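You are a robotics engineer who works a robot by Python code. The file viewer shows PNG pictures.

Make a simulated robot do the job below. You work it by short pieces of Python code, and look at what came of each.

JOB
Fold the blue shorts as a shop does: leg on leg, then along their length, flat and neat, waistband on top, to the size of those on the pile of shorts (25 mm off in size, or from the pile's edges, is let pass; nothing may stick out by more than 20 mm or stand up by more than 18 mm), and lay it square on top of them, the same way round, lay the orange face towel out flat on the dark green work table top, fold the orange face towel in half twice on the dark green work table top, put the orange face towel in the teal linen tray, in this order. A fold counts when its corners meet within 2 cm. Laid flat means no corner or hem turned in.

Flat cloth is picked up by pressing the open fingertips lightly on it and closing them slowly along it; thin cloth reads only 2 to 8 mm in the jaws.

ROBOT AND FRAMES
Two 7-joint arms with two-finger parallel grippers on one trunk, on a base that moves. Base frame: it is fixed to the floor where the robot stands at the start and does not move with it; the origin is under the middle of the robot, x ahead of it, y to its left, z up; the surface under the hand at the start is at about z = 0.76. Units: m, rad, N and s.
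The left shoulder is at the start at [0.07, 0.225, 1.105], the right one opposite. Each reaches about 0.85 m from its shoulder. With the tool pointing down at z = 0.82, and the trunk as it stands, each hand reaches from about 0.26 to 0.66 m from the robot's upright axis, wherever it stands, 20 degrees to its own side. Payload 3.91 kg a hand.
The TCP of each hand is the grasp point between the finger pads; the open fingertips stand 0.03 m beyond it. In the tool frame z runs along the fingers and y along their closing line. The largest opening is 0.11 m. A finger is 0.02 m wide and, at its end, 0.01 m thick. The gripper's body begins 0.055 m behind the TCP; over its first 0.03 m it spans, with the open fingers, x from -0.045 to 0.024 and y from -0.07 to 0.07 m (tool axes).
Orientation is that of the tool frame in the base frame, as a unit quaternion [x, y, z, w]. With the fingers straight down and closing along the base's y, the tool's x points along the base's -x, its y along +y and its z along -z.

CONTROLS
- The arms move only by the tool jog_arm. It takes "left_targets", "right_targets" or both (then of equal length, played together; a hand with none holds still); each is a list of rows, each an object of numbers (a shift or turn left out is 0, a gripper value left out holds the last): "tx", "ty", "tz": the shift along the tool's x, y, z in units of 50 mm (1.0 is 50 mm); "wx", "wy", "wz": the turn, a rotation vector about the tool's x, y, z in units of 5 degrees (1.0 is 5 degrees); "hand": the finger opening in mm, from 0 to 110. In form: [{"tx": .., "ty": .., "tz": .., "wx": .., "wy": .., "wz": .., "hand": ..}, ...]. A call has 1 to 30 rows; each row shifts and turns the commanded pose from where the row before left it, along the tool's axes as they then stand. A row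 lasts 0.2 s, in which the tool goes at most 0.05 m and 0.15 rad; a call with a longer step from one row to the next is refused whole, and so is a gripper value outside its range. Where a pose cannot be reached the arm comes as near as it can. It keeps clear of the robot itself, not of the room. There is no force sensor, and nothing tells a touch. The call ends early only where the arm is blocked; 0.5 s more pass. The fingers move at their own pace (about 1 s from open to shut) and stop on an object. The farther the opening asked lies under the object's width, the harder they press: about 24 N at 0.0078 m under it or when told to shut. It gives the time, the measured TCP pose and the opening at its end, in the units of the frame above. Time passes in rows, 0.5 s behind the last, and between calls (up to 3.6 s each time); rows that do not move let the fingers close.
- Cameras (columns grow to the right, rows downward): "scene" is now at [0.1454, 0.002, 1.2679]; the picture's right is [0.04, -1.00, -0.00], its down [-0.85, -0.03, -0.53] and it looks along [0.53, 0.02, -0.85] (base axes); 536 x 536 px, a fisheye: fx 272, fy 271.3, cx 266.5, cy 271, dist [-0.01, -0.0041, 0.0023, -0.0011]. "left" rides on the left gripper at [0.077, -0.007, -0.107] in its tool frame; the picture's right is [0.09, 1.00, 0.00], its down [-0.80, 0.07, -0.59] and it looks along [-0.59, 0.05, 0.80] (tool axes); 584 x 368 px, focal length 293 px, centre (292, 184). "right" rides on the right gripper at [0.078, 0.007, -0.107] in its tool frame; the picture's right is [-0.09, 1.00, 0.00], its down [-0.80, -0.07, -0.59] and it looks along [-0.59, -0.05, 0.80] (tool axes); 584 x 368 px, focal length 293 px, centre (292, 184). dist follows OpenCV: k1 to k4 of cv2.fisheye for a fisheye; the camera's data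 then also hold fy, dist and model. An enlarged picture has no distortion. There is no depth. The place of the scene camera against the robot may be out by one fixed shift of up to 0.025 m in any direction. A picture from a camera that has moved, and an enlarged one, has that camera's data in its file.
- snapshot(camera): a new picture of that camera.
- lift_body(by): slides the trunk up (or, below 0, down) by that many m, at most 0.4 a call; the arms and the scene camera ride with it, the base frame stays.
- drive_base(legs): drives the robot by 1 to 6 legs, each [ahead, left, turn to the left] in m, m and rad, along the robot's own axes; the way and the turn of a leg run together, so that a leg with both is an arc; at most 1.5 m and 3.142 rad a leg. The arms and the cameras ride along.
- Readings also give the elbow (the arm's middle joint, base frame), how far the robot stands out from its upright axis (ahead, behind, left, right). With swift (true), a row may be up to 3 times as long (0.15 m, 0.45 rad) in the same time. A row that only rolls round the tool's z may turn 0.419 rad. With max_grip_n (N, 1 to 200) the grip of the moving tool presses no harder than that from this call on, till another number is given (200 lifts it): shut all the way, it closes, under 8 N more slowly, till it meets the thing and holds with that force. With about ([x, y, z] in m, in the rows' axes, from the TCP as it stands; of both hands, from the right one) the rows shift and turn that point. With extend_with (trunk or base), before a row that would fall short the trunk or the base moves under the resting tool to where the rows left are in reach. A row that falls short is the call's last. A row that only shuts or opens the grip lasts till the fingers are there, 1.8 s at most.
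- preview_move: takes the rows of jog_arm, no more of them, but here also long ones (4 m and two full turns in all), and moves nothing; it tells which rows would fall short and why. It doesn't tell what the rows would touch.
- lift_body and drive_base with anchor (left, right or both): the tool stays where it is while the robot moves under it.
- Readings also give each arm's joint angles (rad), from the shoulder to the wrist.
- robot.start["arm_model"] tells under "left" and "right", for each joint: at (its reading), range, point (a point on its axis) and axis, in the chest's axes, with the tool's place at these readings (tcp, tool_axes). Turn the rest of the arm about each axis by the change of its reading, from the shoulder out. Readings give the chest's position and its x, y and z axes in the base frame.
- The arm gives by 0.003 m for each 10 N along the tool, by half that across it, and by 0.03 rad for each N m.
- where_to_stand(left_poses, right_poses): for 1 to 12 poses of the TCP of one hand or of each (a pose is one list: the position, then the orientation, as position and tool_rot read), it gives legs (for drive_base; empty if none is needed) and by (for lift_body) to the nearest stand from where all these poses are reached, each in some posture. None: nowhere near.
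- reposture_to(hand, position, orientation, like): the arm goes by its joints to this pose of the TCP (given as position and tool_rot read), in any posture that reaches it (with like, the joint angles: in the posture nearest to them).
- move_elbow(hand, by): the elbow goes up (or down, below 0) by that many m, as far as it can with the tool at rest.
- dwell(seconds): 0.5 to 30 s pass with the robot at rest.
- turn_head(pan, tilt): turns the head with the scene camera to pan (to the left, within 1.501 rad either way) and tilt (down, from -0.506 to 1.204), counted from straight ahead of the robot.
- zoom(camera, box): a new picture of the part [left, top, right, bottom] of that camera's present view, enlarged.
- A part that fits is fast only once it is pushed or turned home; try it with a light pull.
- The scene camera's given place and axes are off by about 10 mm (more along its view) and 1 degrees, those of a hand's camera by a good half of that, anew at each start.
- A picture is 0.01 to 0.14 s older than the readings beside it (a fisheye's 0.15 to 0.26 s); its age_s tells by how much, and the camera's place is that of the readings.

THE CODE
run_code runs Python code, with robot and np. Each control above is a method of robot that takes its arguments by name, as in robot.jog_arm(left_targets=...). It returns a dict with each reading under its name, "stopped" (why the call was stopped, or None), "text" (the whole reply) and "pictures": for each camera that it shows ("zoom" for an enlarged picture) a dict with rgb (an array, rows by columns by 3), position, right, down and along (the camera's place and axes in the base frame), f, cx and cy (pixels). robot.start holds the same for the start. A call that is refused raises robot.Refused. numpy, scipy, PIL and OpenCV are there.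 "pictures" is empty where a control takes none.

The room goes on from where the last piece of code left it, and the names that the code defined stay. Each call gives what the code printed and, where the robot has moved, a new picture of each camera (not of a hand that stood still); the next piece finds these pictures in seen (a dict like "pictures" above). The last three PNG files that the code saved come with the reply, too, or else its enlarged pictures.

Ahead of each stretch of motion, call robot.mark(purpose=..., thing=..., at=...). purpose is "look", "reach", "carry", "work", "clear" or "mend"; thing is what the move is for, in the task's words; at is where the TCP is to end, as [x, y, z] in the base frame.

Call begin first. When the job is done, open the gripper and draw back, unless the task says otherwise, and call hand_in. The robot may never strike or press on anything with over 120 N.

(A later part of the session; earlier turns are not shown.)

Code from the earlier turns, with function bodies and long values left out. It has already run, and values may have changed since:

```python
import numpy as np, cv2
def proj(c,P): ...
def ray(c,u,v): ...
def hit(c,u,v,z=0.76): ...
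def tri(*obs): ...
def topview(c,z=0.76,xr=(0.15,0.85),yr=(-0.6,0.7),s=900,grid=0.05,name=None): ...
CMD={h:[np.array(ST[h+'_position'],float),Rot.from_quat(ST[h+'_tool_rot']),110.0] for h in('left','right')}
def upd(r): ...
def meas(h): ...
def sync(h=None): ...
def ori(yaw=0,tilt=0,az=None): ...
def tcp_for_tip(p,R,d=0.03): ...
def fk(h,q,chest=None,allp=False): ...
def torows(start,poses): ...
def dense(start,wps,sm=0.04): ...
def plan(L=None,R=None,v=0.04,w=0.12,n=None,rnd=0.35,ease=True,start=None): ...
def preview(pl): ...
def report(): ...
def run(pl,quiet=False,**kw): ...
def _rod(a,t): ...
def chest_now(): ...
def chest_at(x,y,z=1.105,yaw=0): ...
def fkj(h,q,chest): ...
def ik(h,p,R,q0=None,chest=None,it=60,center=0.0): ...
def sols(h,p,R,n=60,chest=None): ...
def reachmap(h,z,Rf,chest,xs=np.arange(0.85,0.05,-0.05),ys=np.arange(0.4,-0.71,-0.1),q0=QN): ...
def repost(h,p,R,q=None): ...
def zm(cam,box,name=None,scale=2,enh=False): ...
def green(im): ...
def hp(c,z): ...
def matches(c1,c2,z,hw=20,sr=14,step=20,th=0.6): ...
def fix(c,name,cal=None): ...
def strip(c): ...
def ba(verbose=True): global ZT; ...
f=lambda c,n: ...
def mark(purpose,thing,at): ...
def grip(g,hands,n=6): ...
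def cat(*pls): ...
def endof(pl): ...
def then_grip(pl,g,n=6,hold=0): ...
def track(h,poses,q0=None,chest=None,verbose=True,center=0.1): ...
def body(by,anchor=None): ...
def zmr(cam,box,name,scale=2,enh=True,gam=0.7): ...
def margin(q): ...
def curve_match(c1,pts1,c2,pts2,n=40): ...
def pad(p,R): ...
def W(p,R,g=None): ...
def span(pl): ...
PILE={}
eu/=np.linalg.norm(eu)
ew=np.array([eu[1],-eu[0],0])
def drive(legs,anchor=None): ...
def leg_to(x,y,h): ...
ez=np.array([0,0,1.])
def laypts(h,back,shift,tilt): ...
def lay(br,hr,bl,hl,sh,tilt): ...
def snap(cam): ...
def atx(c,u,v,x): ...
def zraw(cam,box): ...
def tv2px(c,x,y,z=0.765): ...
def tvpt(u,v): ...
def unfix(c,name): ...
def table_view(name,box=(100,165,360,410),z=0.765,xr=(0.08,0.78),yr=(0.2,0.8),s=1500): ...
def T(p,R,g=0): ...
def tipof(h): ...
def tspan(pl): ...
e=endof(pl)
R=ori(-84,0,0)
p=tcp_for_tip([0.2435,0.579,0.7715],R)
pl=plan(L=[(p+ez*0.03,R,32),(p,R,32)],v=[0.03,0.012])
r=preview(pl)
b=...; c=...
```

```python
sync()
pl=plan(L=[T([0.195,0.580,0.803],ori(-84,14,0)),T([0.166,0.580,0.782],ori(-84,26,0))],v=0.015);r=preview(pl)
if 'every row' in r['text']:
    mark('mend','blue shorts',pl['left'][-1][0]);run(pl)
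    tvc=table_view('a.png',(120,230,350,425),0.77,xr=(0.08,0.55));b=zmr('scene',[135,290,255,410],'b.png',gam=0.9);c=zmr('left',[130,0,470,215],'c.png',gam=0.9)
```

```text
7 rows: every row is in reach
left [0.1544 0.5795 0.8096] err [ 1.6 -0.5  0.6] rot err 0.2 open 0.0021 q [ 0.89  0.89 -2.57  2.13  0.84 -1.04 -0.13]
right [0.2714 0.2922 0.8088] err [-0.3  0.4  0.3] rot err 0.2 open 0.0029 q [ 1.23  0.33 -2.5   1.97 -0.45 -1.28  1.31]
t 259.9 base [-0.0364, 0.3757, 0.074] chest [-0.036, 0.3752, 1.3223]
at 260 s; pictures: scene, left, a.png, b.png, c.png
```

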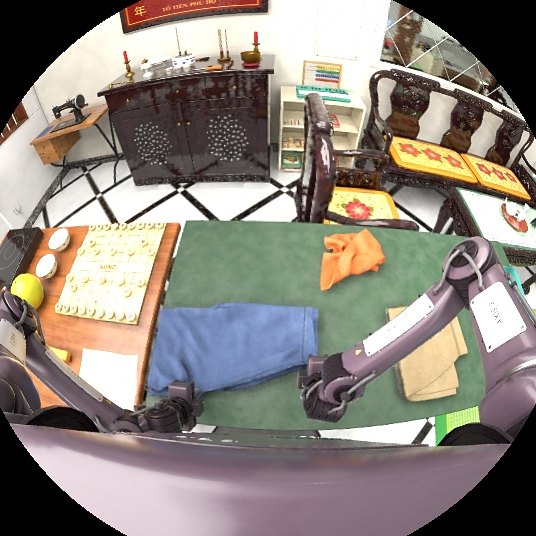

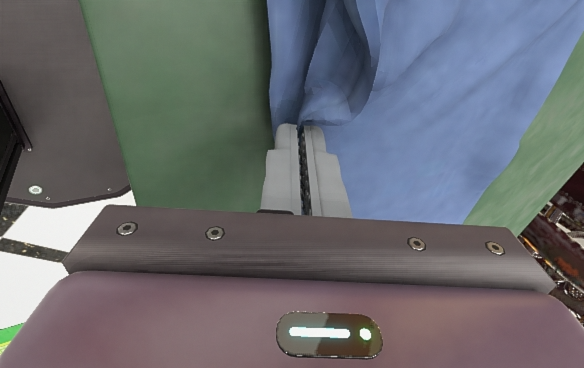

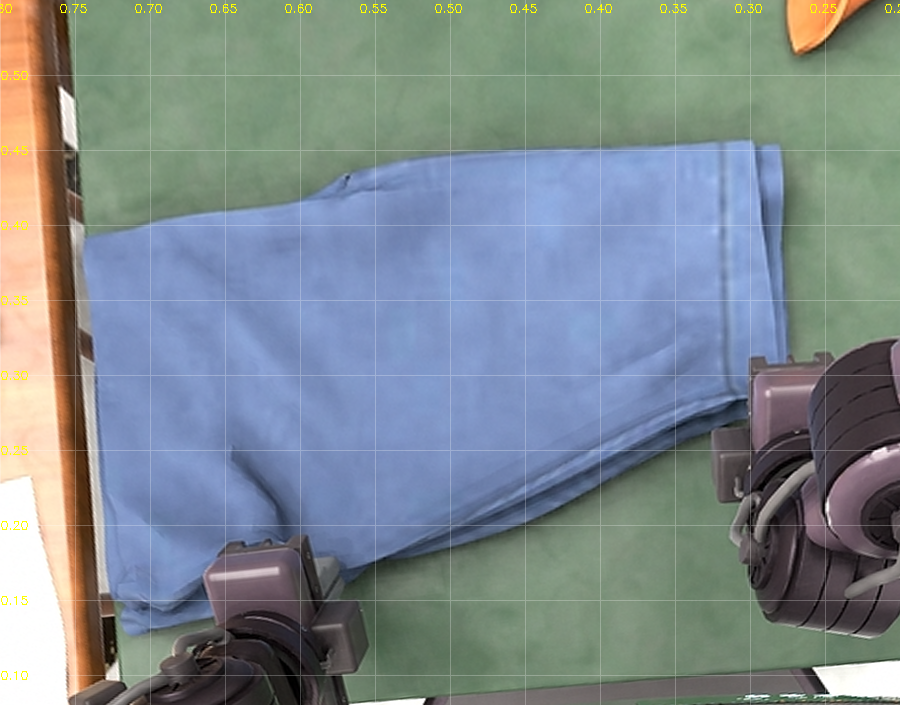

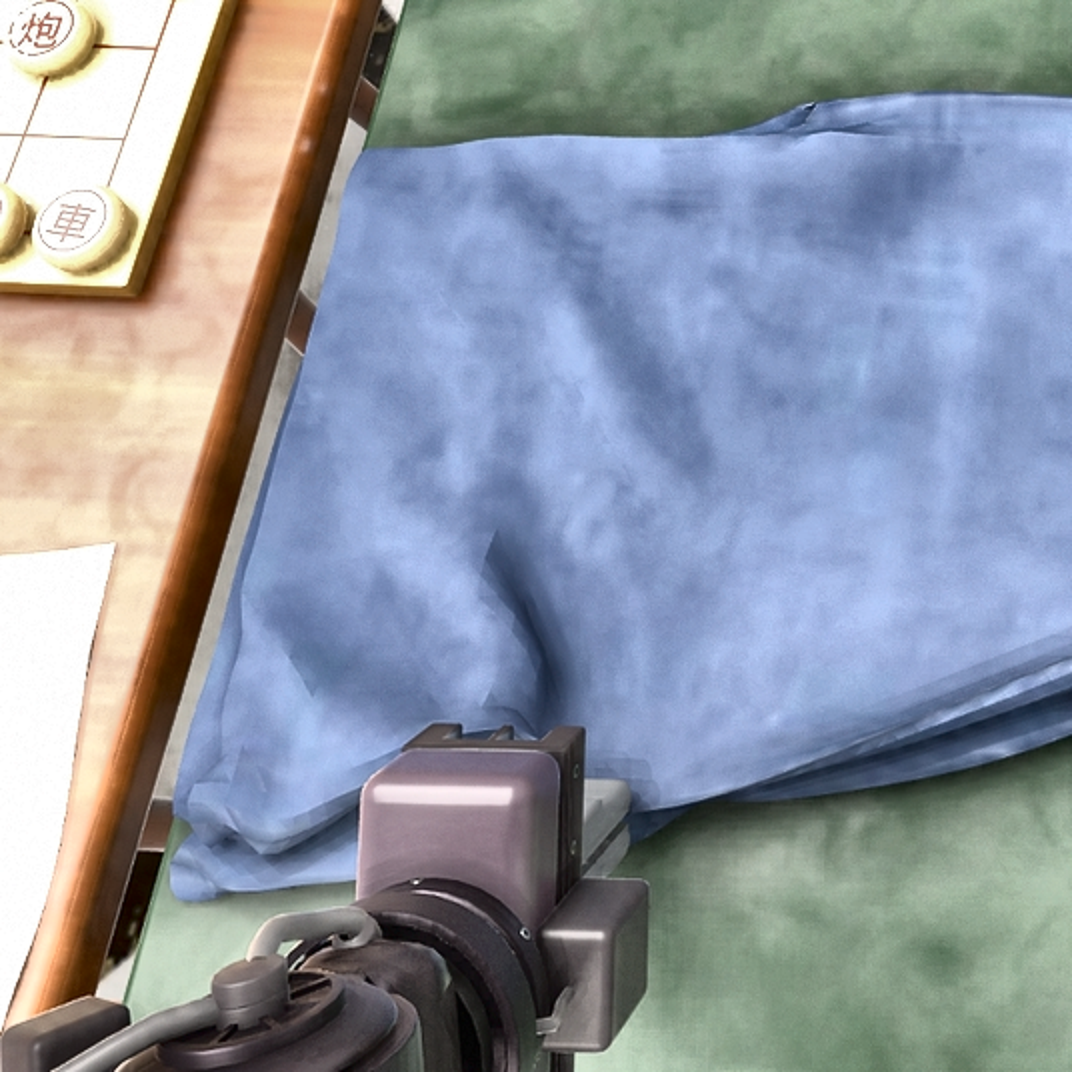

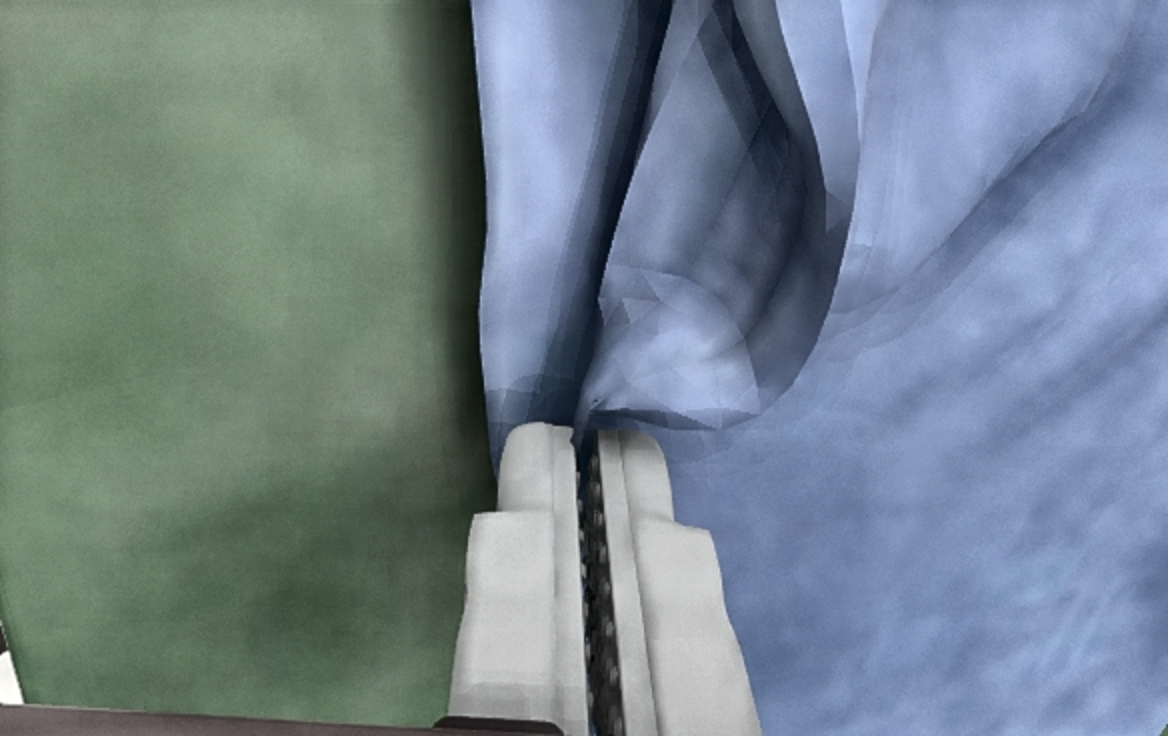

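```python
sync();pL,RL=CMD['left'][:2];pR,RR=CMD['right'][:2]
pR2=pR+[-0.006,-0.008,-0.004]
pl={'left':[(pL,RL,8),(pL+ez*0.002,RL,16),(pL+ez*0.003,RL,18),(pL+ez*0.003,RL,18),(pL+ez*0.003,RL,18),(pL+ez*0.003,RL,18),(pL+ez*0.003,RL,18)],
    'right':[(pR,RR,0),(pR+(pR2-pR)/3,RR,0),(pR+(pR2-pR)*2/3,RR,0),(pR2,RR,0),(pR2,RR,10),(pR2+ez*0.002,RR,18),(pR2+ez*0.003,RR,18)]}
e=endof(pl)
pl=cat(pl,plan(L=[(e['left'][0]+[-0.022,0,0.014],RL,26),(e['left'][0]+[-0.015,0.03,0.07],ori(-80,22,-20),40),T([0.15,0.685,0.865],ori(-70,12,-60),50)],
               R=[(e['right'][0]+[-0.026,0,0.012],RR,26),(e['right'][0]+[-0.02,-0.02,0.07],RR,40),(e['right'][0]+[0.03,-0.08,0.16],ori(94,22,20),50)],start=e,v=[0.018,0.035,0.035]))
r=preview(pl)
if 'every row' in r['text']:
    mark('clear','blue shorts',pl['left'][-1][0]);run(pl);tvc=table_view('a.png',(120,230,350,425),0.77,xr=(0.08,0.55));c=zmr('left',[130,0,470,215],'c.png',gam=0.9)
```

```text
15 rows: every row is in reach
left [0.1469 0.6908 0.8924] err [ 0.   0.4 -1.9] rot err 0.4 open 0.0499 q [ 1.    1.75 -1.93  2.35 -0.59 -0.37  0.56]
right [0.2967 0.2041 0.9665] err [ 1.3 -0.1 -1.3] rot err 0.5 open 0.0503 q [ 1.81  1.15 -2.4   2.48 -0.79 -0.68  1.04]
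t 268.8 base [-0.0365, 0.3757, 0.074] chest [-0.0362, 0.3751, 1.3218]
at 269 s; pictures: scene, right, left, a.png, c.png
```

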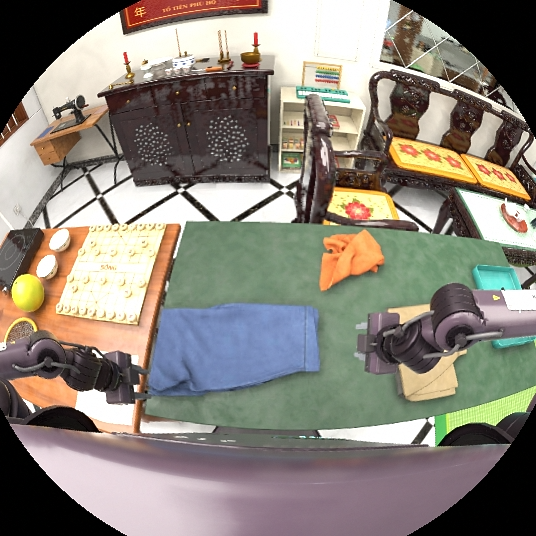

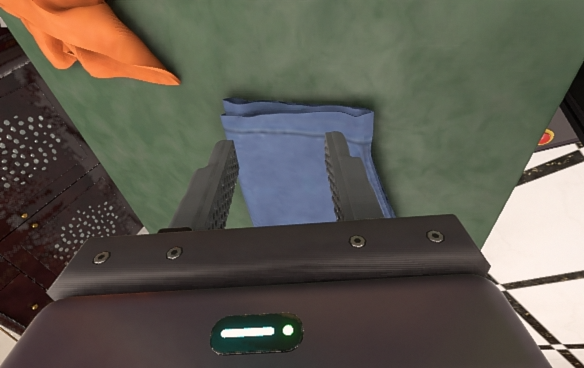

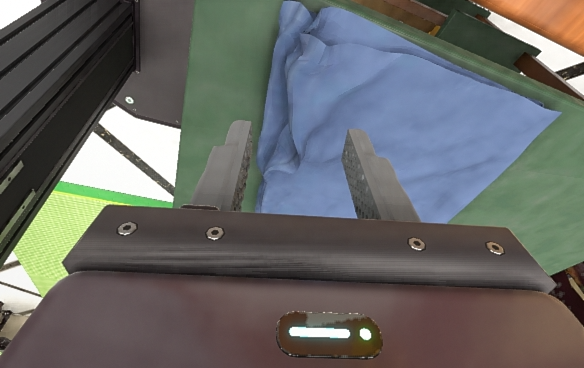

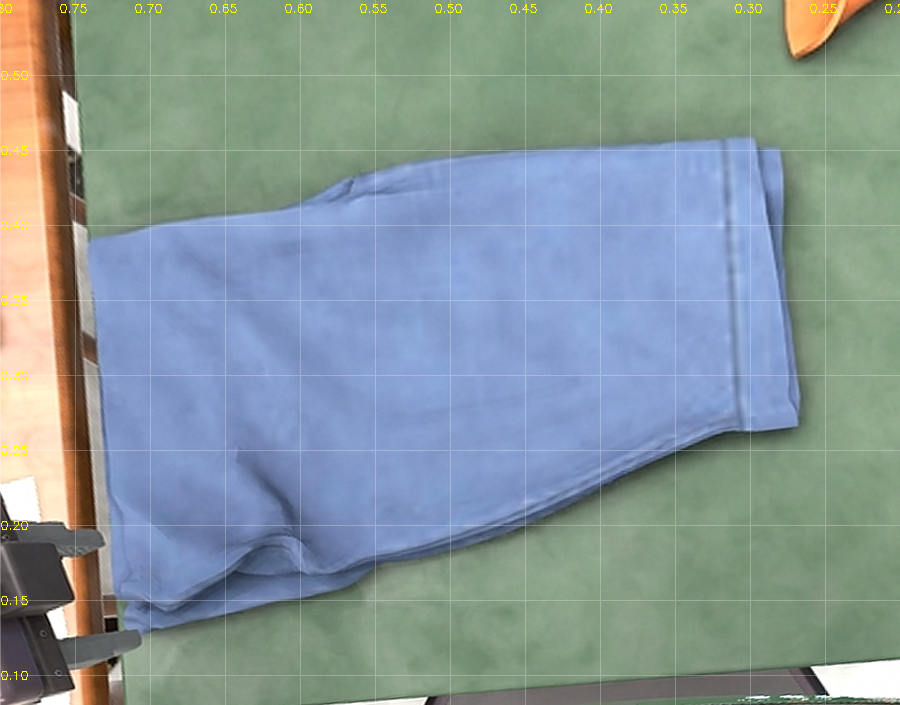

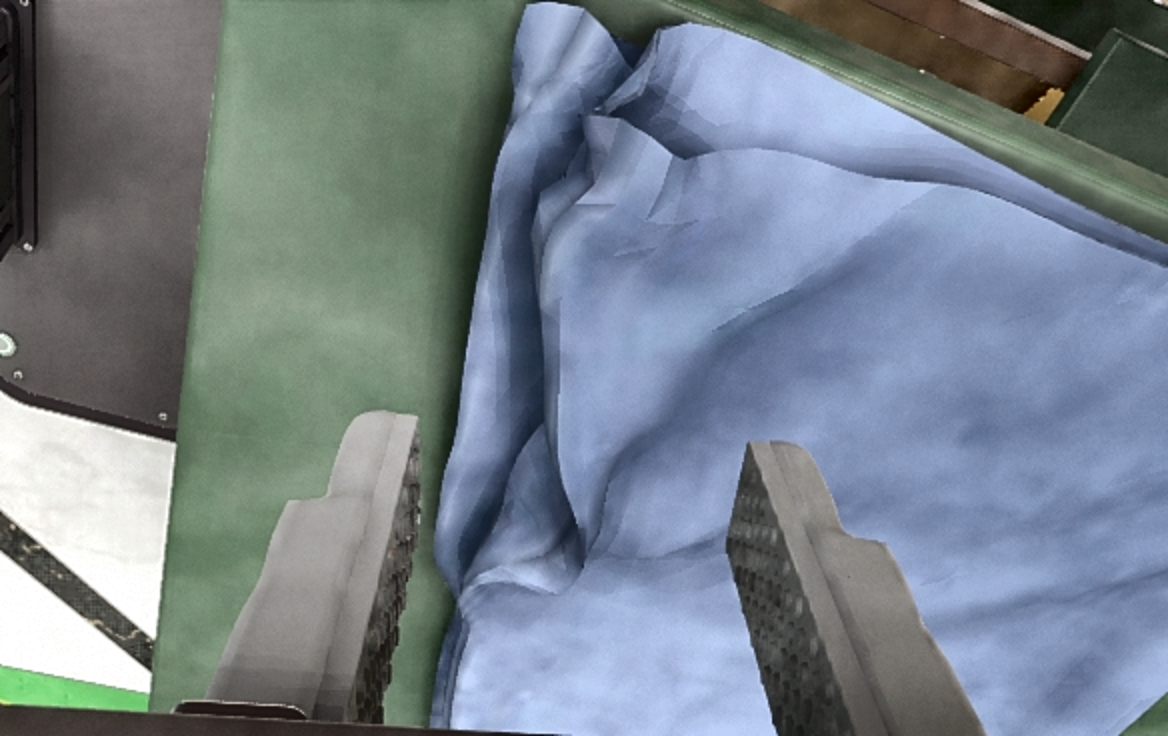

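```python
a=zmr('left',[255,0,375,76],'a.png',gam=0.9);b=zmr('scene',[142,360,202,410],'b.png',gam=0.9);c=zmr('left',[225,80,365,190],'c.png',gam=0.9)
```

```text
at 269 s; pictures: a.png, b.png, c.png
```

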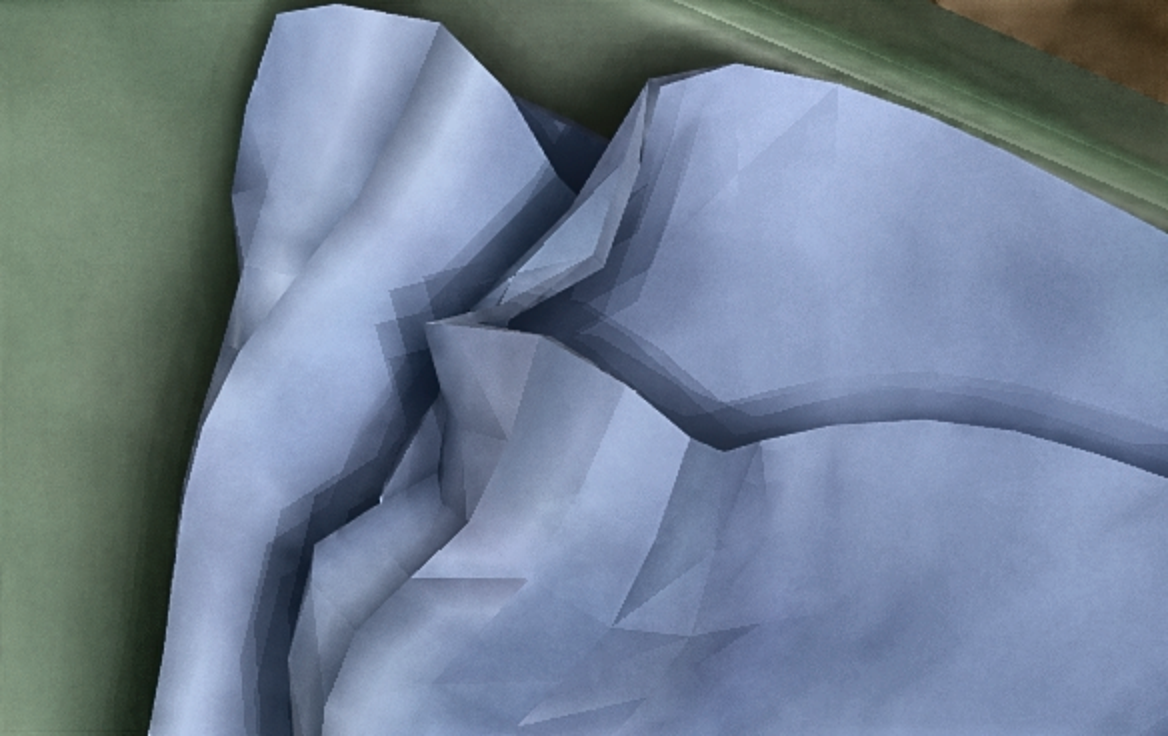

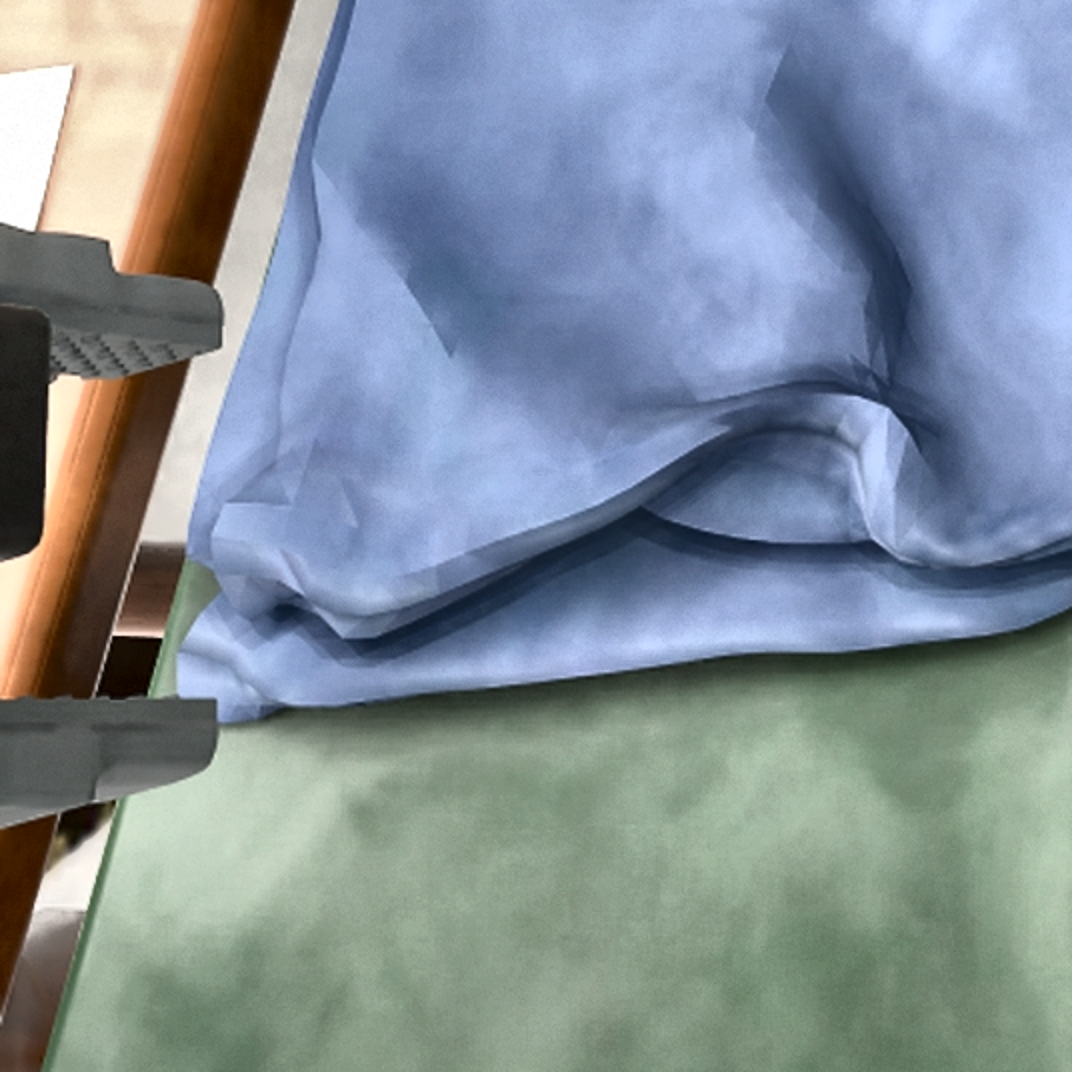

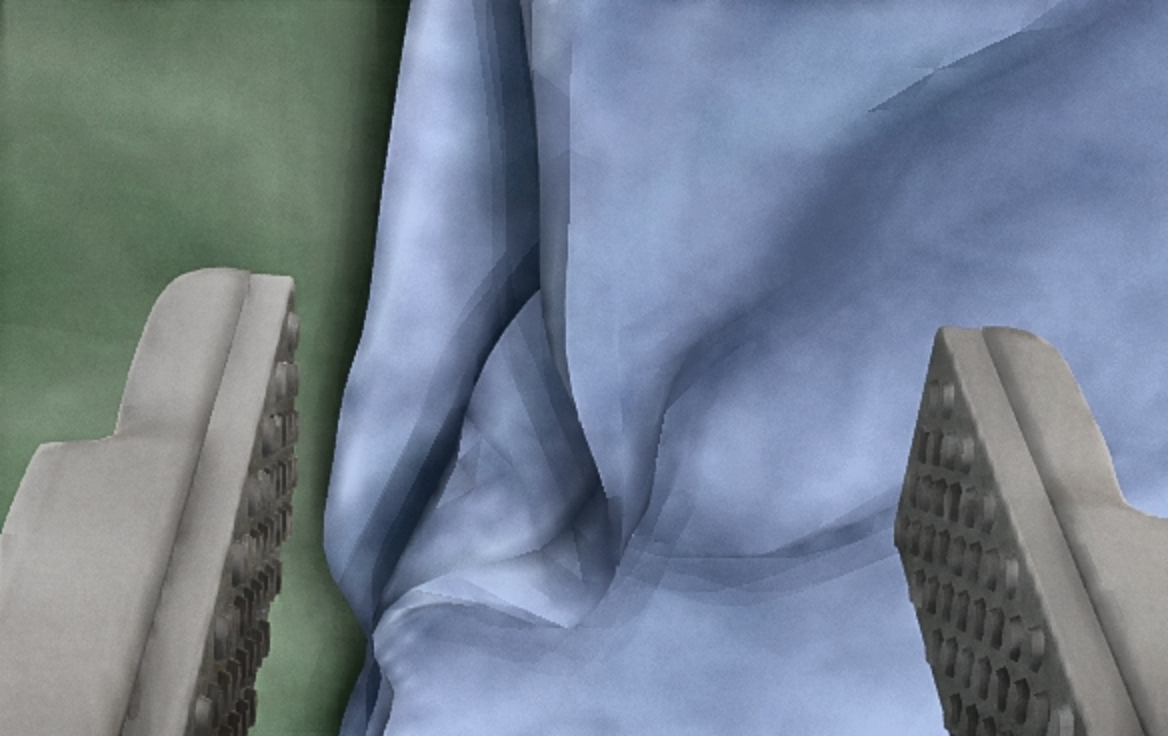

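```python
for n,(c1,p1),p2 in(('E?',(a,(428,323)),(243,615)),('seamtip',(a,(315,545)),(345,637)),('rimkink',(a,(724,450)),(290,502)),('rim2',(a,(620,388)),(215,535)),('crease',(a,(613,625)),(357,527)),('A corner',(a,(340,5)),(178,690)),('inner rim',(a,(735,65)),(188,535)),('bow',(c,(570,627)),(888,405)),('cross',(c,(540,290)),(640,510)),('bow2',(c,(567,345)),(730,425)),('wr',(c,(870,110)),(452,357))):
    print(n,tri((c1,*p1),(b,*p2)))
curve_match(c,[(570,60),(567,345),(605,490),(612,570)],b,[(360,612),(480,560),(600,492),(700,420),(790,392),(888,400)],15)
```

```text
E? (array([0.145 , 0.7078, 0.7725]), array([0.0013, 0.0013]))
seamtip (array([0.1442, 0.689 , 0.7709]), array([0.0016, 0.0016]))
rimkink (array([0.1665, 0.7078, 0.772 ]), array([0.0041, 0.0041]))
rim2 (array([0.1565, 0.7129, 0.7835]), array([0.0016, 0.0016]))
crease (array([0.1643, 0.6933, 0.7741]), array([0.0046, 0.0046]))
A corner (array([0.1325, 0.7204, 0.7598]), array([0.0013, 0.0013]))
inner rim (array([0.1584, 0.7285, 0.7612]), array([0.0027, 0.0027]))
bow (array([0.1908, 0.5967, 0.7934]), array([0.0016, 0.0016]))
cross (array([0.1686, 0.6397, 0.7796]), array([0.0002, 0.0002]))
bow2 (array([0.1814, 0.629 , 0.7734]), array([0.0033, 0.0033]))
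wr (array([0.1904, 0.6813, 0.784 ]), array([0.0019, 0.0019]))
(570, 60) [([0.159, 0.668, 0.774], 0.0013, [480.0, 560.0]), ([0.162, 0.665, 0.768], 0.0001, [514.0, 541.0])]
(567, 345) [([0.16, 0.655, 0.811], 0.0047, [480.0, 560.0]), ([0.17, 0.643, 0.794], 0.0007, [600.0, 492.0]), ([0.171, 0.642, 0.792], 0.0001, [614.0, 482.0]), ([0.192, 0.61, 0.746], 0.0037, [888.0, 400.0])]
(605, 490) [([0.172, 0.638, 0.813], 0.0049, [600.0, 492.0]), ([0.183, 0.627, 0.799], 0.0005, [700.0, 420.0]), ([0.183, 0.626, 0.798], 0.0004, [706.0, 418.0]), ([0.185, 0.623, 0.794], 0.0001, [732.0, 410.0]), ([0.186, 0.622, 0.792], 0.0, [745.0, 406.0]), ([0.191, 0.614, 0.782], 0.0001, [811.0, 394.0])]
(612, 570) [([0.183, 0.624, 0.81], 0.0021, [700.0, 420.0]), ([0.184, 0.622, 0.808], 0.0019, [713.0, 416.0]), ([0.185, 0.62, 0.806], 0.0017, [732.0, 410.0]), ([0.187, 0.618, 0.803], 0.0015, [751.0, 404.0]), ([0.188, 0.616, 0.8], 0.0013, [771.0, 398.0]), ([0.19, 0.613, 0.798], 0.0011, [790.0, 392.0])]
at 269 s; pictures: none, as the robot has not moved
```

```python
sync();R=ori(-76,0,0);p=tcp_for_tip([0.155,0.690,0.7705],R)
pl=plan(L=[(p+ez*0.03,R,34),(p,R,34)],v=[0.03,0.012]);r=preview(pl)
if 'every row' in r['text']:
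    mark('mend','blue shorts',p);run(then_grip(pl,0,6,1))
    sync();run(plan(L=[(CMD['left'][0]+[-0.008,0.010,0.016],R,0),(CMD['left'][0]+[-0.017,0.021,0.012],R,0)],v=0.01))
    b=zmr('scene',[135,340,225,415],'b.png',gam=0.9);c=zmr('left',[170,50,430,215],'c.png',gam=0.9)
```

```text
6 rows: every row is in reach
left [0.1535 0.691  0.8015] err [-1.5  1.   1. ] rot err 0.3 open 0.0056 q [ 0.89  1.32 -1.96  2.07 -0.63 -0.58  0.65]
right [0.2961 0.2039 0.9667] err [-0.6 -0.2  0.2] rot err 0.2 open 0.0503 q [ 1.81  1.15 -2.4   2.48 -0.79 -0.68  1.04]
t 278.4 base [-0.0364, 0.3757, 0.074] chest [-0.0361, 0.3759, 1.3217]
left [0.1373 0.71   0.8133] err [ 0.8 -2.  -0.2] rot err 0.6 open 0.0036 q [ 0.88  1.44 -1.96  2.12 -0.58 -0.56  0.57]
right [0.2961 0.204  0.9667] err [0.  0.1 0. ] rot err 0.0 open 0.0503 q [ 1.81  1.15 -2.4   2.48 -0.79 -0.68  1.04]
t 279.9 base [-0.0364, 0.3757, 0.074] chest [-0.0362, 0.376, 1.3217]
at 280 s; pictures: scene, left, b.png, c.png
```

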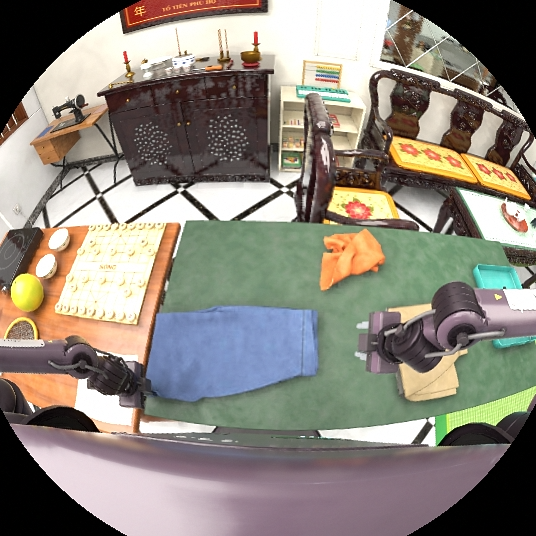

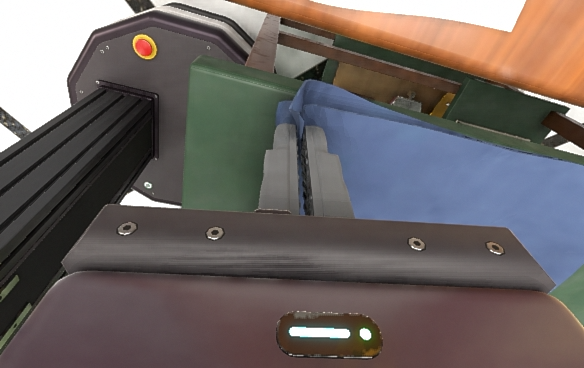

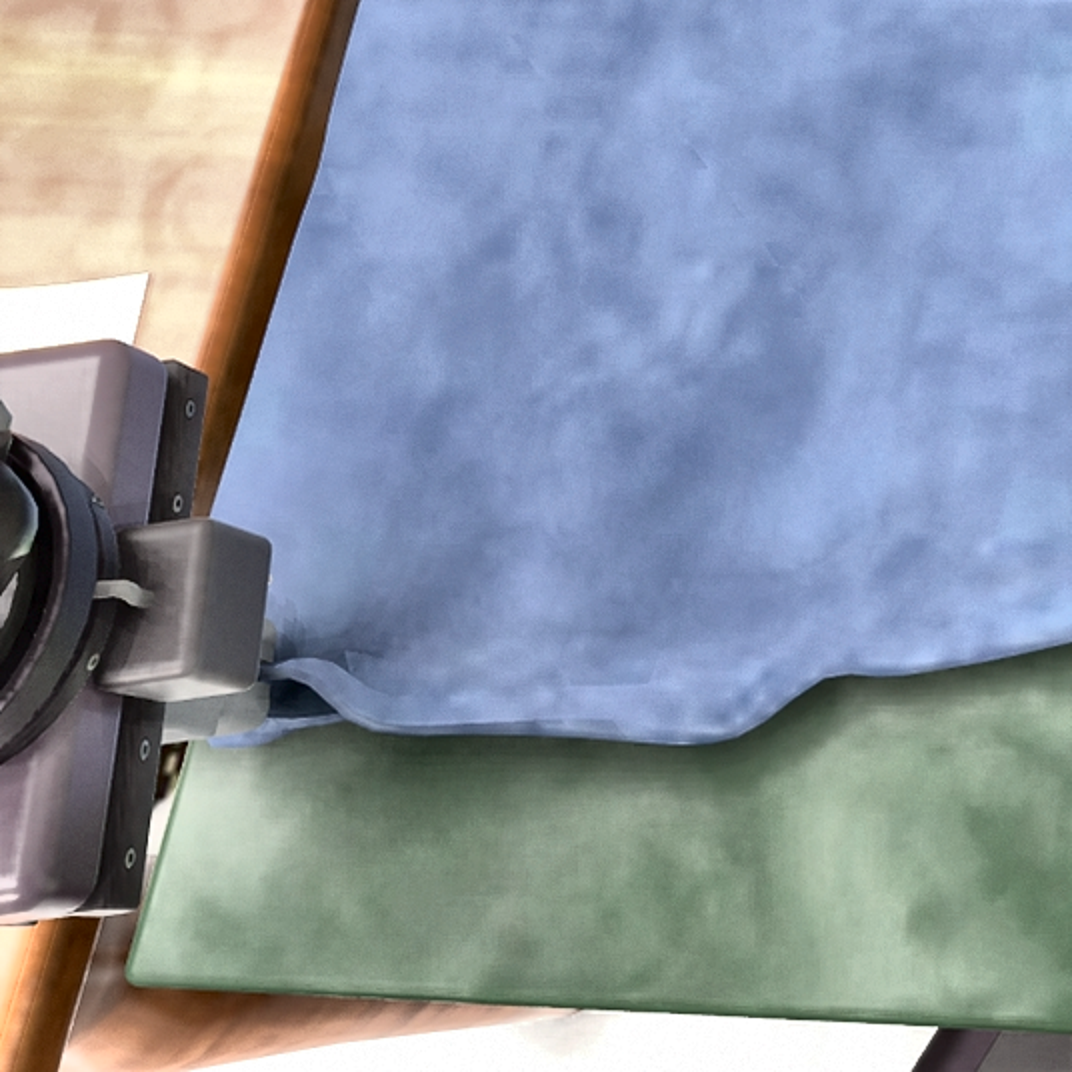

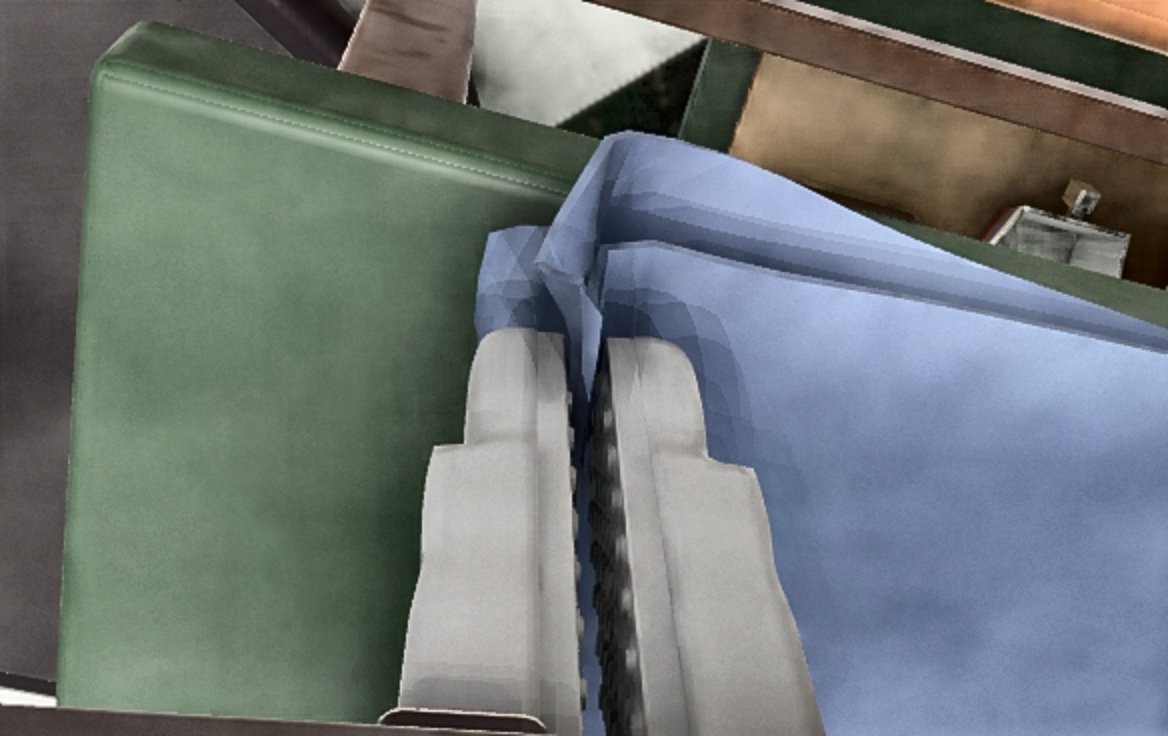

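```python
sync();p,R=CMD['left'][:2]
pl=plan(L=[(p+[0.001,-0.002,-0.008],R,0)],v=0.01,ease=False);pl=then_grip(pl,26,3,2);e=endof(pl)
pl=cat(pl,plan(L=[(e['left'][0]+[0,0,0.05],R,34),([0.19,0.73,0.97],ori(-30,10,-50),60)],start=e,v=[0.025,0.04]));r=preview(pl)
if 'every row' in r['text']:
    mark('clear','blue shorts',pl['left'][-1][0]);run(pl);tvc=table_view('a.png',(120,270,340,425),0.77,xr=(0.08,0.52),yr=(0.22,0.78),s=2000)
```

```text
16 rows: every row is in reach
left [0.1915 0.732  0.9709] err [1.5 2.  0.9] rot err 0.4 open 0.0602 q [ 1.16  1.86 -1.65  2.41 -1.01 -0.18  1.43]
right [0.2961 0.2042 0.9667] err [0.  0.2 0. ] rot err 0.0 open 0.0503 q [ 1.82  1.15 -2.39  2.48 -0.8  -0.68  1.05]
t 284.8 base [-0.0364, 0.3757, 0.074] chest [-0.0365, 0.3772, 1.3196]
at 285 s; pictures: scene, left, a.png
```

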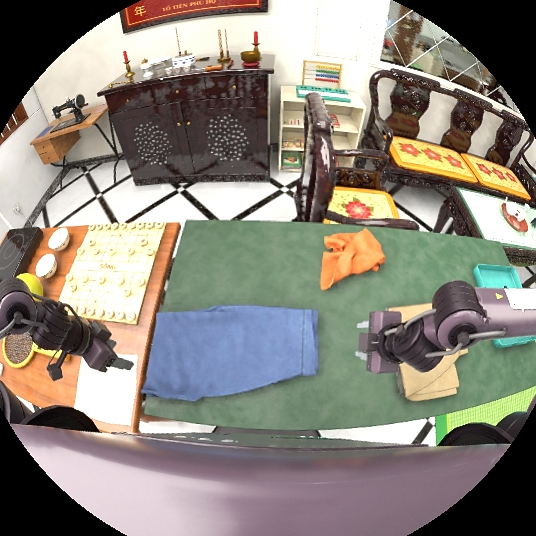

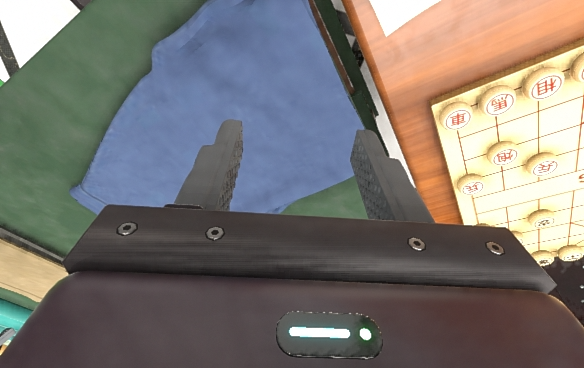

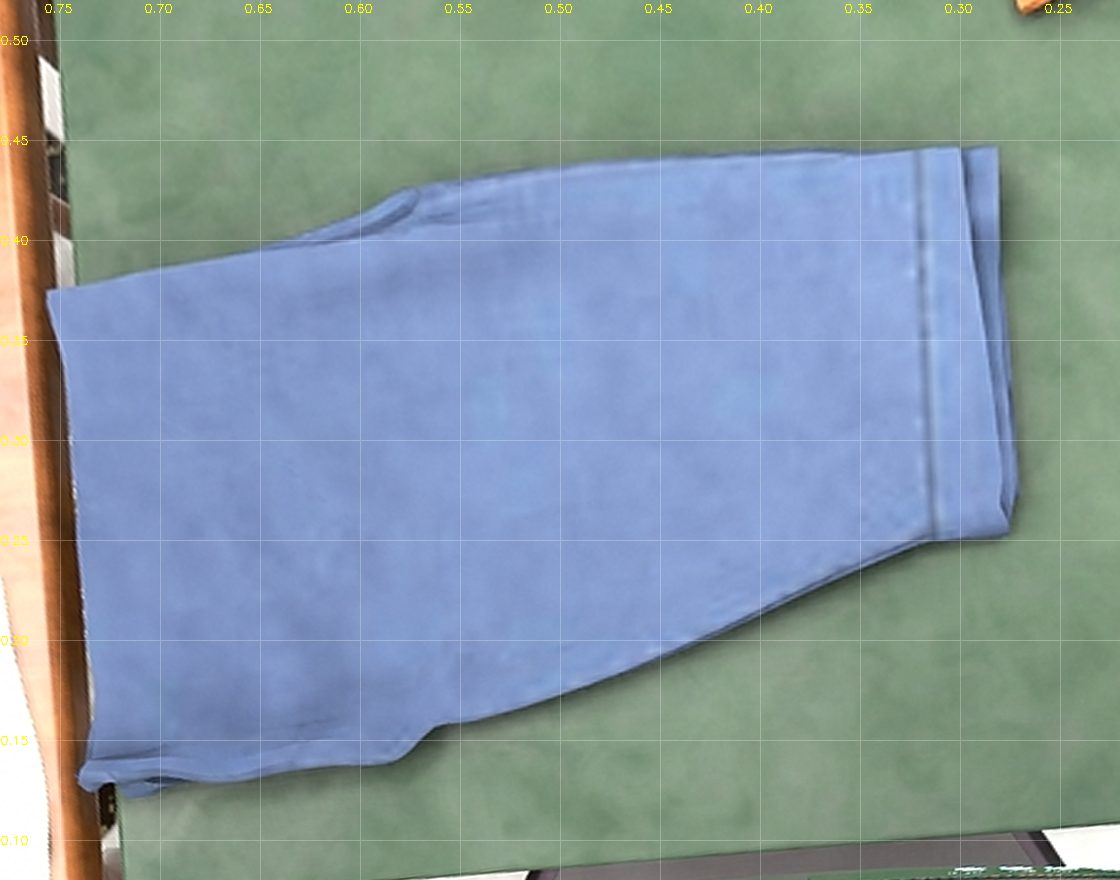

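```python
farP=np.array([0.404,0.556,0.7635]);nearP=np.array([0.178,0.546,0.7635])
def tryposes(h,poses,ch,q0=None):
    best=None
    for s in([1.5,0.8,-2.0,1.9,-0.8,-0.3,-0.6],[1.0,0.3,-2.3,1.7,0.3,-0.8,-0.6],[2.0,0.6,-2.2,1.7,-1.1,0.25,-0.5]):
        q=np.array(s);es=[];ms=[]
        for p,R,_ in poses:
            q,e1,e2=ik(h,p,R,q,ch,center=0.3);es.append(e1+0.2*e2);ms.append(margin(q))
        sc=(round(max(es),3),-round(min(ms),2))
        if best is None or sc<best[0]: best=(sc,q.round(1).tolist())
    return best
farQ=PILE['farL']+0.02*eu+0.024*ew+[0,0,0.02];nearQ=PILE['farL']+0.02*eu+0.25*ew+[0,0,0.02]
for tz in(1.25,1.32):
  print('trunk',tz)
  for b_ in((-0.12,0.46,0.04),(-0.16,0.48,0.04)):
    ch=chest_at(b_[0],b_[1],tz,b_[2])
    for h in('left','right'):
        print(' pick',b_,h,[tryposes(h,[T(P,ori(182,0,0)),T(P+ez*0.32,ori(182,8,0))],ch)[0] for P in(farP,nearP)])
  for b_ in((-0.10,0.1,0.12),(-0.10,0.2,0.12),(-0.08,0.28,0.12)):
    ch=chest_at(b_[0],b_[1],tz,b_[2])
    for h in('left','right'):
        print(' place',b_,h,[tryposes(h,[T(P+ez*0.28+eu*0.28,ori(190,15,-40)),T(P,ori(190,35,-80))],ch)[0] for P in(farQ,nearQ)])
```

```text
trunk 1.25
 pick (-0.12, 0.46, 0.04) left [(np.float64(0.0), -0.18), (np.float64(0.0), -0.07)]
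 pick (-0.12, 0.46, 0.04) right [(np.float64(0.0), -0.08), (np.float64(0.0), -0.29)]
 pick (-0.16, 0.48, 0.04) left [(np.float64(0.0), -0.17), (np.float64(0.0), -0.22)]
 pick (-0.16, 0.48, 0.04) right [(np.float64(0.004), -0.02), (np.float64(0.0), -0.28)]
 place (-0.1, 0.1, 0.12) left [(np.float64(0.196), -0.02), (np.float64(0.172), -0.02)]
 place (-0.1, 0.1, 0.12) right [(np.float64(0.0), -0.02), (np.float64(0.112), -0.02)]
 place (-0.1, 0.2, 0.12) left [(np.float64(0.296), -0.02), (np.float64(0.279), -0.02)]
 place (-0.1, 0.2, 0.12) right [(np.float64(0.0), -0.02), (np.float64(0.136), -0.02)]
 place (-0.08, 0.28, 0.12) left [(np.float64(0.348), -0.02), (np.float64(0.358), -0.02)]
 place (-0.08, 0.28, 0.12) right [(np.float64(0.0), -0.02), (np.float64(0.0), -0.04)]
trunk 1.32
 pick (-0.12, 0.46, 0.04) left [(np.float64(0.0), -0.17), (np.float64(0.0), -0.05)]
 pick (-0.12, 0.46, 0.04) right [(np.float64(0.018), -0.02), (np.float64(0.0), -0.29)]
 pick (-0.16, 0.48, 0.04) left [(np.float64(0.0), -0.15), (np.float64(0.0), -0.22)]
 pick (-0.16, 0.48, 0.04) right [(np.float64(0.028), -0.02), (np.float64(0.0), -0.28)]
 place (-0.1, 0.1, 0.12) left [(np.float64(0.187), -0.02), (np.float64(0.176), -0.02)]
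 place (-0.1, 0.1, 0.12) right [(np.float64(0.01), -0.02), (np.float64(0.0), -0.02)]
 place (-0.1, 0.2, 0.12) left [(np.float64(0.277), -0.02), (np.float64(0.273), -0.02)]
 place (-0.1, 0.2, 0.12) right [(np.float64(0.0), -0.07), (np.float64(0.0), -0.05)]
 place (-0.08, 0.28, 0.12) left [(np.float64(0.35), -0.02), (np.float64(0.342), -0.02)]
 place (-0.08, 0.28, 0.12) right [(np.float64(0.0), -0.09), (np.float64(0.0), -0.06)]
at 285 s; pictures: none, as the robot has not moved
```

```python
for tz in(1.25,1.32):
  print('trunk',tz)
  for b_ in((-0.13,0.46,0.0),(-0.14,0.48,-0.15)):
    ch=chest_at(b_[0],b_[1],tz,b_[2])
    print(' pick',b_,[tryposes(h,[T(P,ori(182,0,0)),T(P+ez*0.32,ori(182,8,0))],ch) for h,P in(('left',farP),('right',nearP))])
  for b_ in((-0.08,0.1,-0.5),(-0.08,0.18,-0.6),(-0.08,0.15,-0.75)):
    ch=chest_at(b_[0],b_[1],tz,b_[2])
    print(' place',b_,[tryposes(h,[T(P+ez*0.29+eu*0.28,ori(190,30,-65)),T(P+ez*0.14+eu*0.14,ori(190,35,-75)),T(P,ori(190,38,-80))],ch) for h,P in(('left',farQ),('right',nearQ))])
```

```text
trunk 1.25
 pick (-0.13, 0.46, 0.0) [((np.float64(0.0), -0.17), [2.2, 0.4, -2.0, 1.6, -1.3, 0.4, -0.3]), ((np.float64(0.0), -0.29), [2.3, -0.0, -1.7, 2.0, -1.2, 0.5, 0.5])]
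 pick (-0.14, 0.48, -0.15) [((np.float64(0.0), -0.15), [2.2, 0.5, -2.1, 1.7, -1.3, 0.4, -0.3]), ((np.float64(0.0), -0.23), [2.3, -0.1, -1.7, 1.9, -1.2, 0.5, 0.3])]
 place (-0.08, 0.1, -0.5) [((np.float64(0.0), -0.42), [1.0, 1.2, -1.7, 1.8, -0.4, -0.1, -0.5]), ((np.float64(0.08), -0.02), [1.5, -0.4, -2.2, 1.6, -1.4, -0.3, -0.2])]
 place (-0.08, 0.18, -0.6) [((np.float64(0.0), -0.4), [1.1, 1.1, -1.7, 1.8, -0.4, -0.1, -0.4]), ((np.float64(0.042), -0.02), [1.5, -0.4, -2.2, 1.6, -1.4, -0.3, -0.3])]
 place (-0.08, 0.15, -0.75) [((np.float64(0.0), -0.38), [1.0, 1.4, -1.7, 1.9, -0.3, -0.1, -0.4]), ((np.float64(0.082), -0.02), [1.4, -0.4, -2.1, 1.5, -1.4, -0.5, -0.5])]
trunk 1.32
 pick (-0.13, 0.46, 0.0) [((np.float64(0.0), -0.17), [2.0, 0.4, -1.9, 1.6, -1.3, 0.2, -0.3]), ((np.float64(0.0), -0.29), [2.1, -0.1, -1.8, 2.0, -1.2, 0.3, 0.5])]
 pick (-0.14, 0.48, -0.15) [((np.float64(0.0), -0.14), [2.0, 0.6, -2.0, 1.7, -1.3, 0.2, -0.3]), ((np.float64(0.0), -0.24), [2.1, -0.1, -1.7, 1.9, -1.2, 0.3, 0.3])]
 place (-0.08, 0.1, -0.5) [((np.float64(0.0), -0.49), [0.9, 1.0, -1.7, 1.6, -0.3, -0.0, -0.6]), ((np.float64(0.07), -0.02), [1.1, -0.4, -2.2, 1.2, -1.4, -0.5, -0.4])]
 place (-0.08, 0.18, -0.6) [((np.float64(0.0), -0.48), [0.9, 1.0, -1.7, 1.6, -0.3, -0.1, -0.5]), ((np.float64(0.033), -0.02), [1.2, -0.4, -2.3, 1.3, -1.4, -0.5, -0.5])]
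 place (-0.08, 0.15, -0.75) [((np.float64(0.0), -0.46), [0.8, 1.2, -1.7, 1.7, -0.1, -0.1, -0.4]), ((np.float64(0.0), -0.02), [0.4, -0.3, -1.3, 1.0, -1.4, -1.9, -1.3])]
at 285 s; pictures: none, as the robot has not moved
```

```python
for tz in(1.27,):
  for b_ in((-0.06,0.25,-0.6),(-0.06,0.27,-0.75),(-0.05,0.3,-0.85),(-0.05,0.25,-0.9),(-0.04,0.3,-1.0)):
    ch=chest_at(b_[0],b_[1],tz,b_[2])
    print(' place',b_,[tryposes(h,[T(P+ez*0.29+eu*0.28,ori(190,40,-60)),T(P+ez*0.14+eu*0.14,ori(190,36,-68)),T(P,ori(190,36,-72))],ch) for h,P in(('left',farQ),('right',nearQ))])
```

```text
place (-0.06, 0.25, -0.6) [((np.float64(0.0), -0.37), [1.0, 0.8, -1.6, 1.7, -0.4, -0.4, -0.3]), ((np.float64(0.0), -0.02), [1.5, -0.3, -2.3, 1.6, -1.4, -0.5, -0.3])]
 place (-0.06, 0.27, -0.75) [((np.float64(0.0), -0.53), [1.0, 1.0, -1.7, 1.7, -0.4, -0.4, -0.2]), ((np.float64(0.0), -0.02), [1.4, -0.3, -2.2, 1.6, -1.4, -0.6, -0.5])]
 place (-0.05, 0.3, -0.85) [((np.float64(0.0), -0.51), [1.0, 1.0, -1.7, 1.8, -0.3, -0.5, -0.2]), ((np.float64(0.0), -0.03), [1.4, -0.2, -2.2, 1.5, -1.4, -0.7, -0.7])]
 place (-0.05, 0.25, -0.9) [((np.float64(0.0), -0.48), [0.9, 1.2, -1.7, 1.9, -0.2, -0.4, -0.3]), ((np.float64(0.007), -0.02), [1.3, -0.4, -2.2, 1.5, -1.4, -0.6, -0.6])]
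 place (-0.04, 0.3, -1.0) [((np.float64(0.0), -0.47), [0.9, 1.2, -1.7, 1.9, -0.2, -0.5, -0.2]), ((np.float64(0.0), -0.02), [1.3, -0.3, -2.1, 1.5, -1.4, -0.8, -0.8])]
at 285 s; pictures: none, as the robot has not moved
```

```python
mark('reach','blue shorts',farP+[0,0,0.03]);drive([leg_to(-0.13,0.46,0.0)])
RF=ori(182.5,0,0)
pl=plan(L=[T([0.27,0.70,0.93],ori(-105,6,0),56),T(farP+ez*0.075,RF,56)],R=[T([0.19,0.42,0.91],ori(140,10,20),56),T(nearP+ez*0.075,RF,56)],v=0.04,w=0.13);r=preview(pl)
if 'every row' in r['text']:
    run(pl)
    topview(snap('left'),0.77,(0.33,0.5),(0.46,0.66),4000,0.02,'a.png');topview(snap('right'),0.77,(0.1,0.27),(0.46,0.66),4000,0.02,'b.png');
```

```text
21 rows: every row is in reach
left [0.4037 0.554  0.8693] err [-0.3 -2.   0.8] rot err 0.3 open 0.0567 q [ 1.34  0.27 -1.84  1.11 -1.18 -0.06 -0.67]
right [0.1798 0.5462 0.8685] err [1.8 0.2 0. ] rot err 0.4 open 0.0561 q [ 1.45 -0.17 -2.1   1.58 -1.06 -0.12  0.14]
t 291.7 base [-0.1322, 0.4608, 0.002] chest [-0.1266, 0.4597, 1.32]
at 292 s; pictures: scene, right, left, a.png, b.png
```

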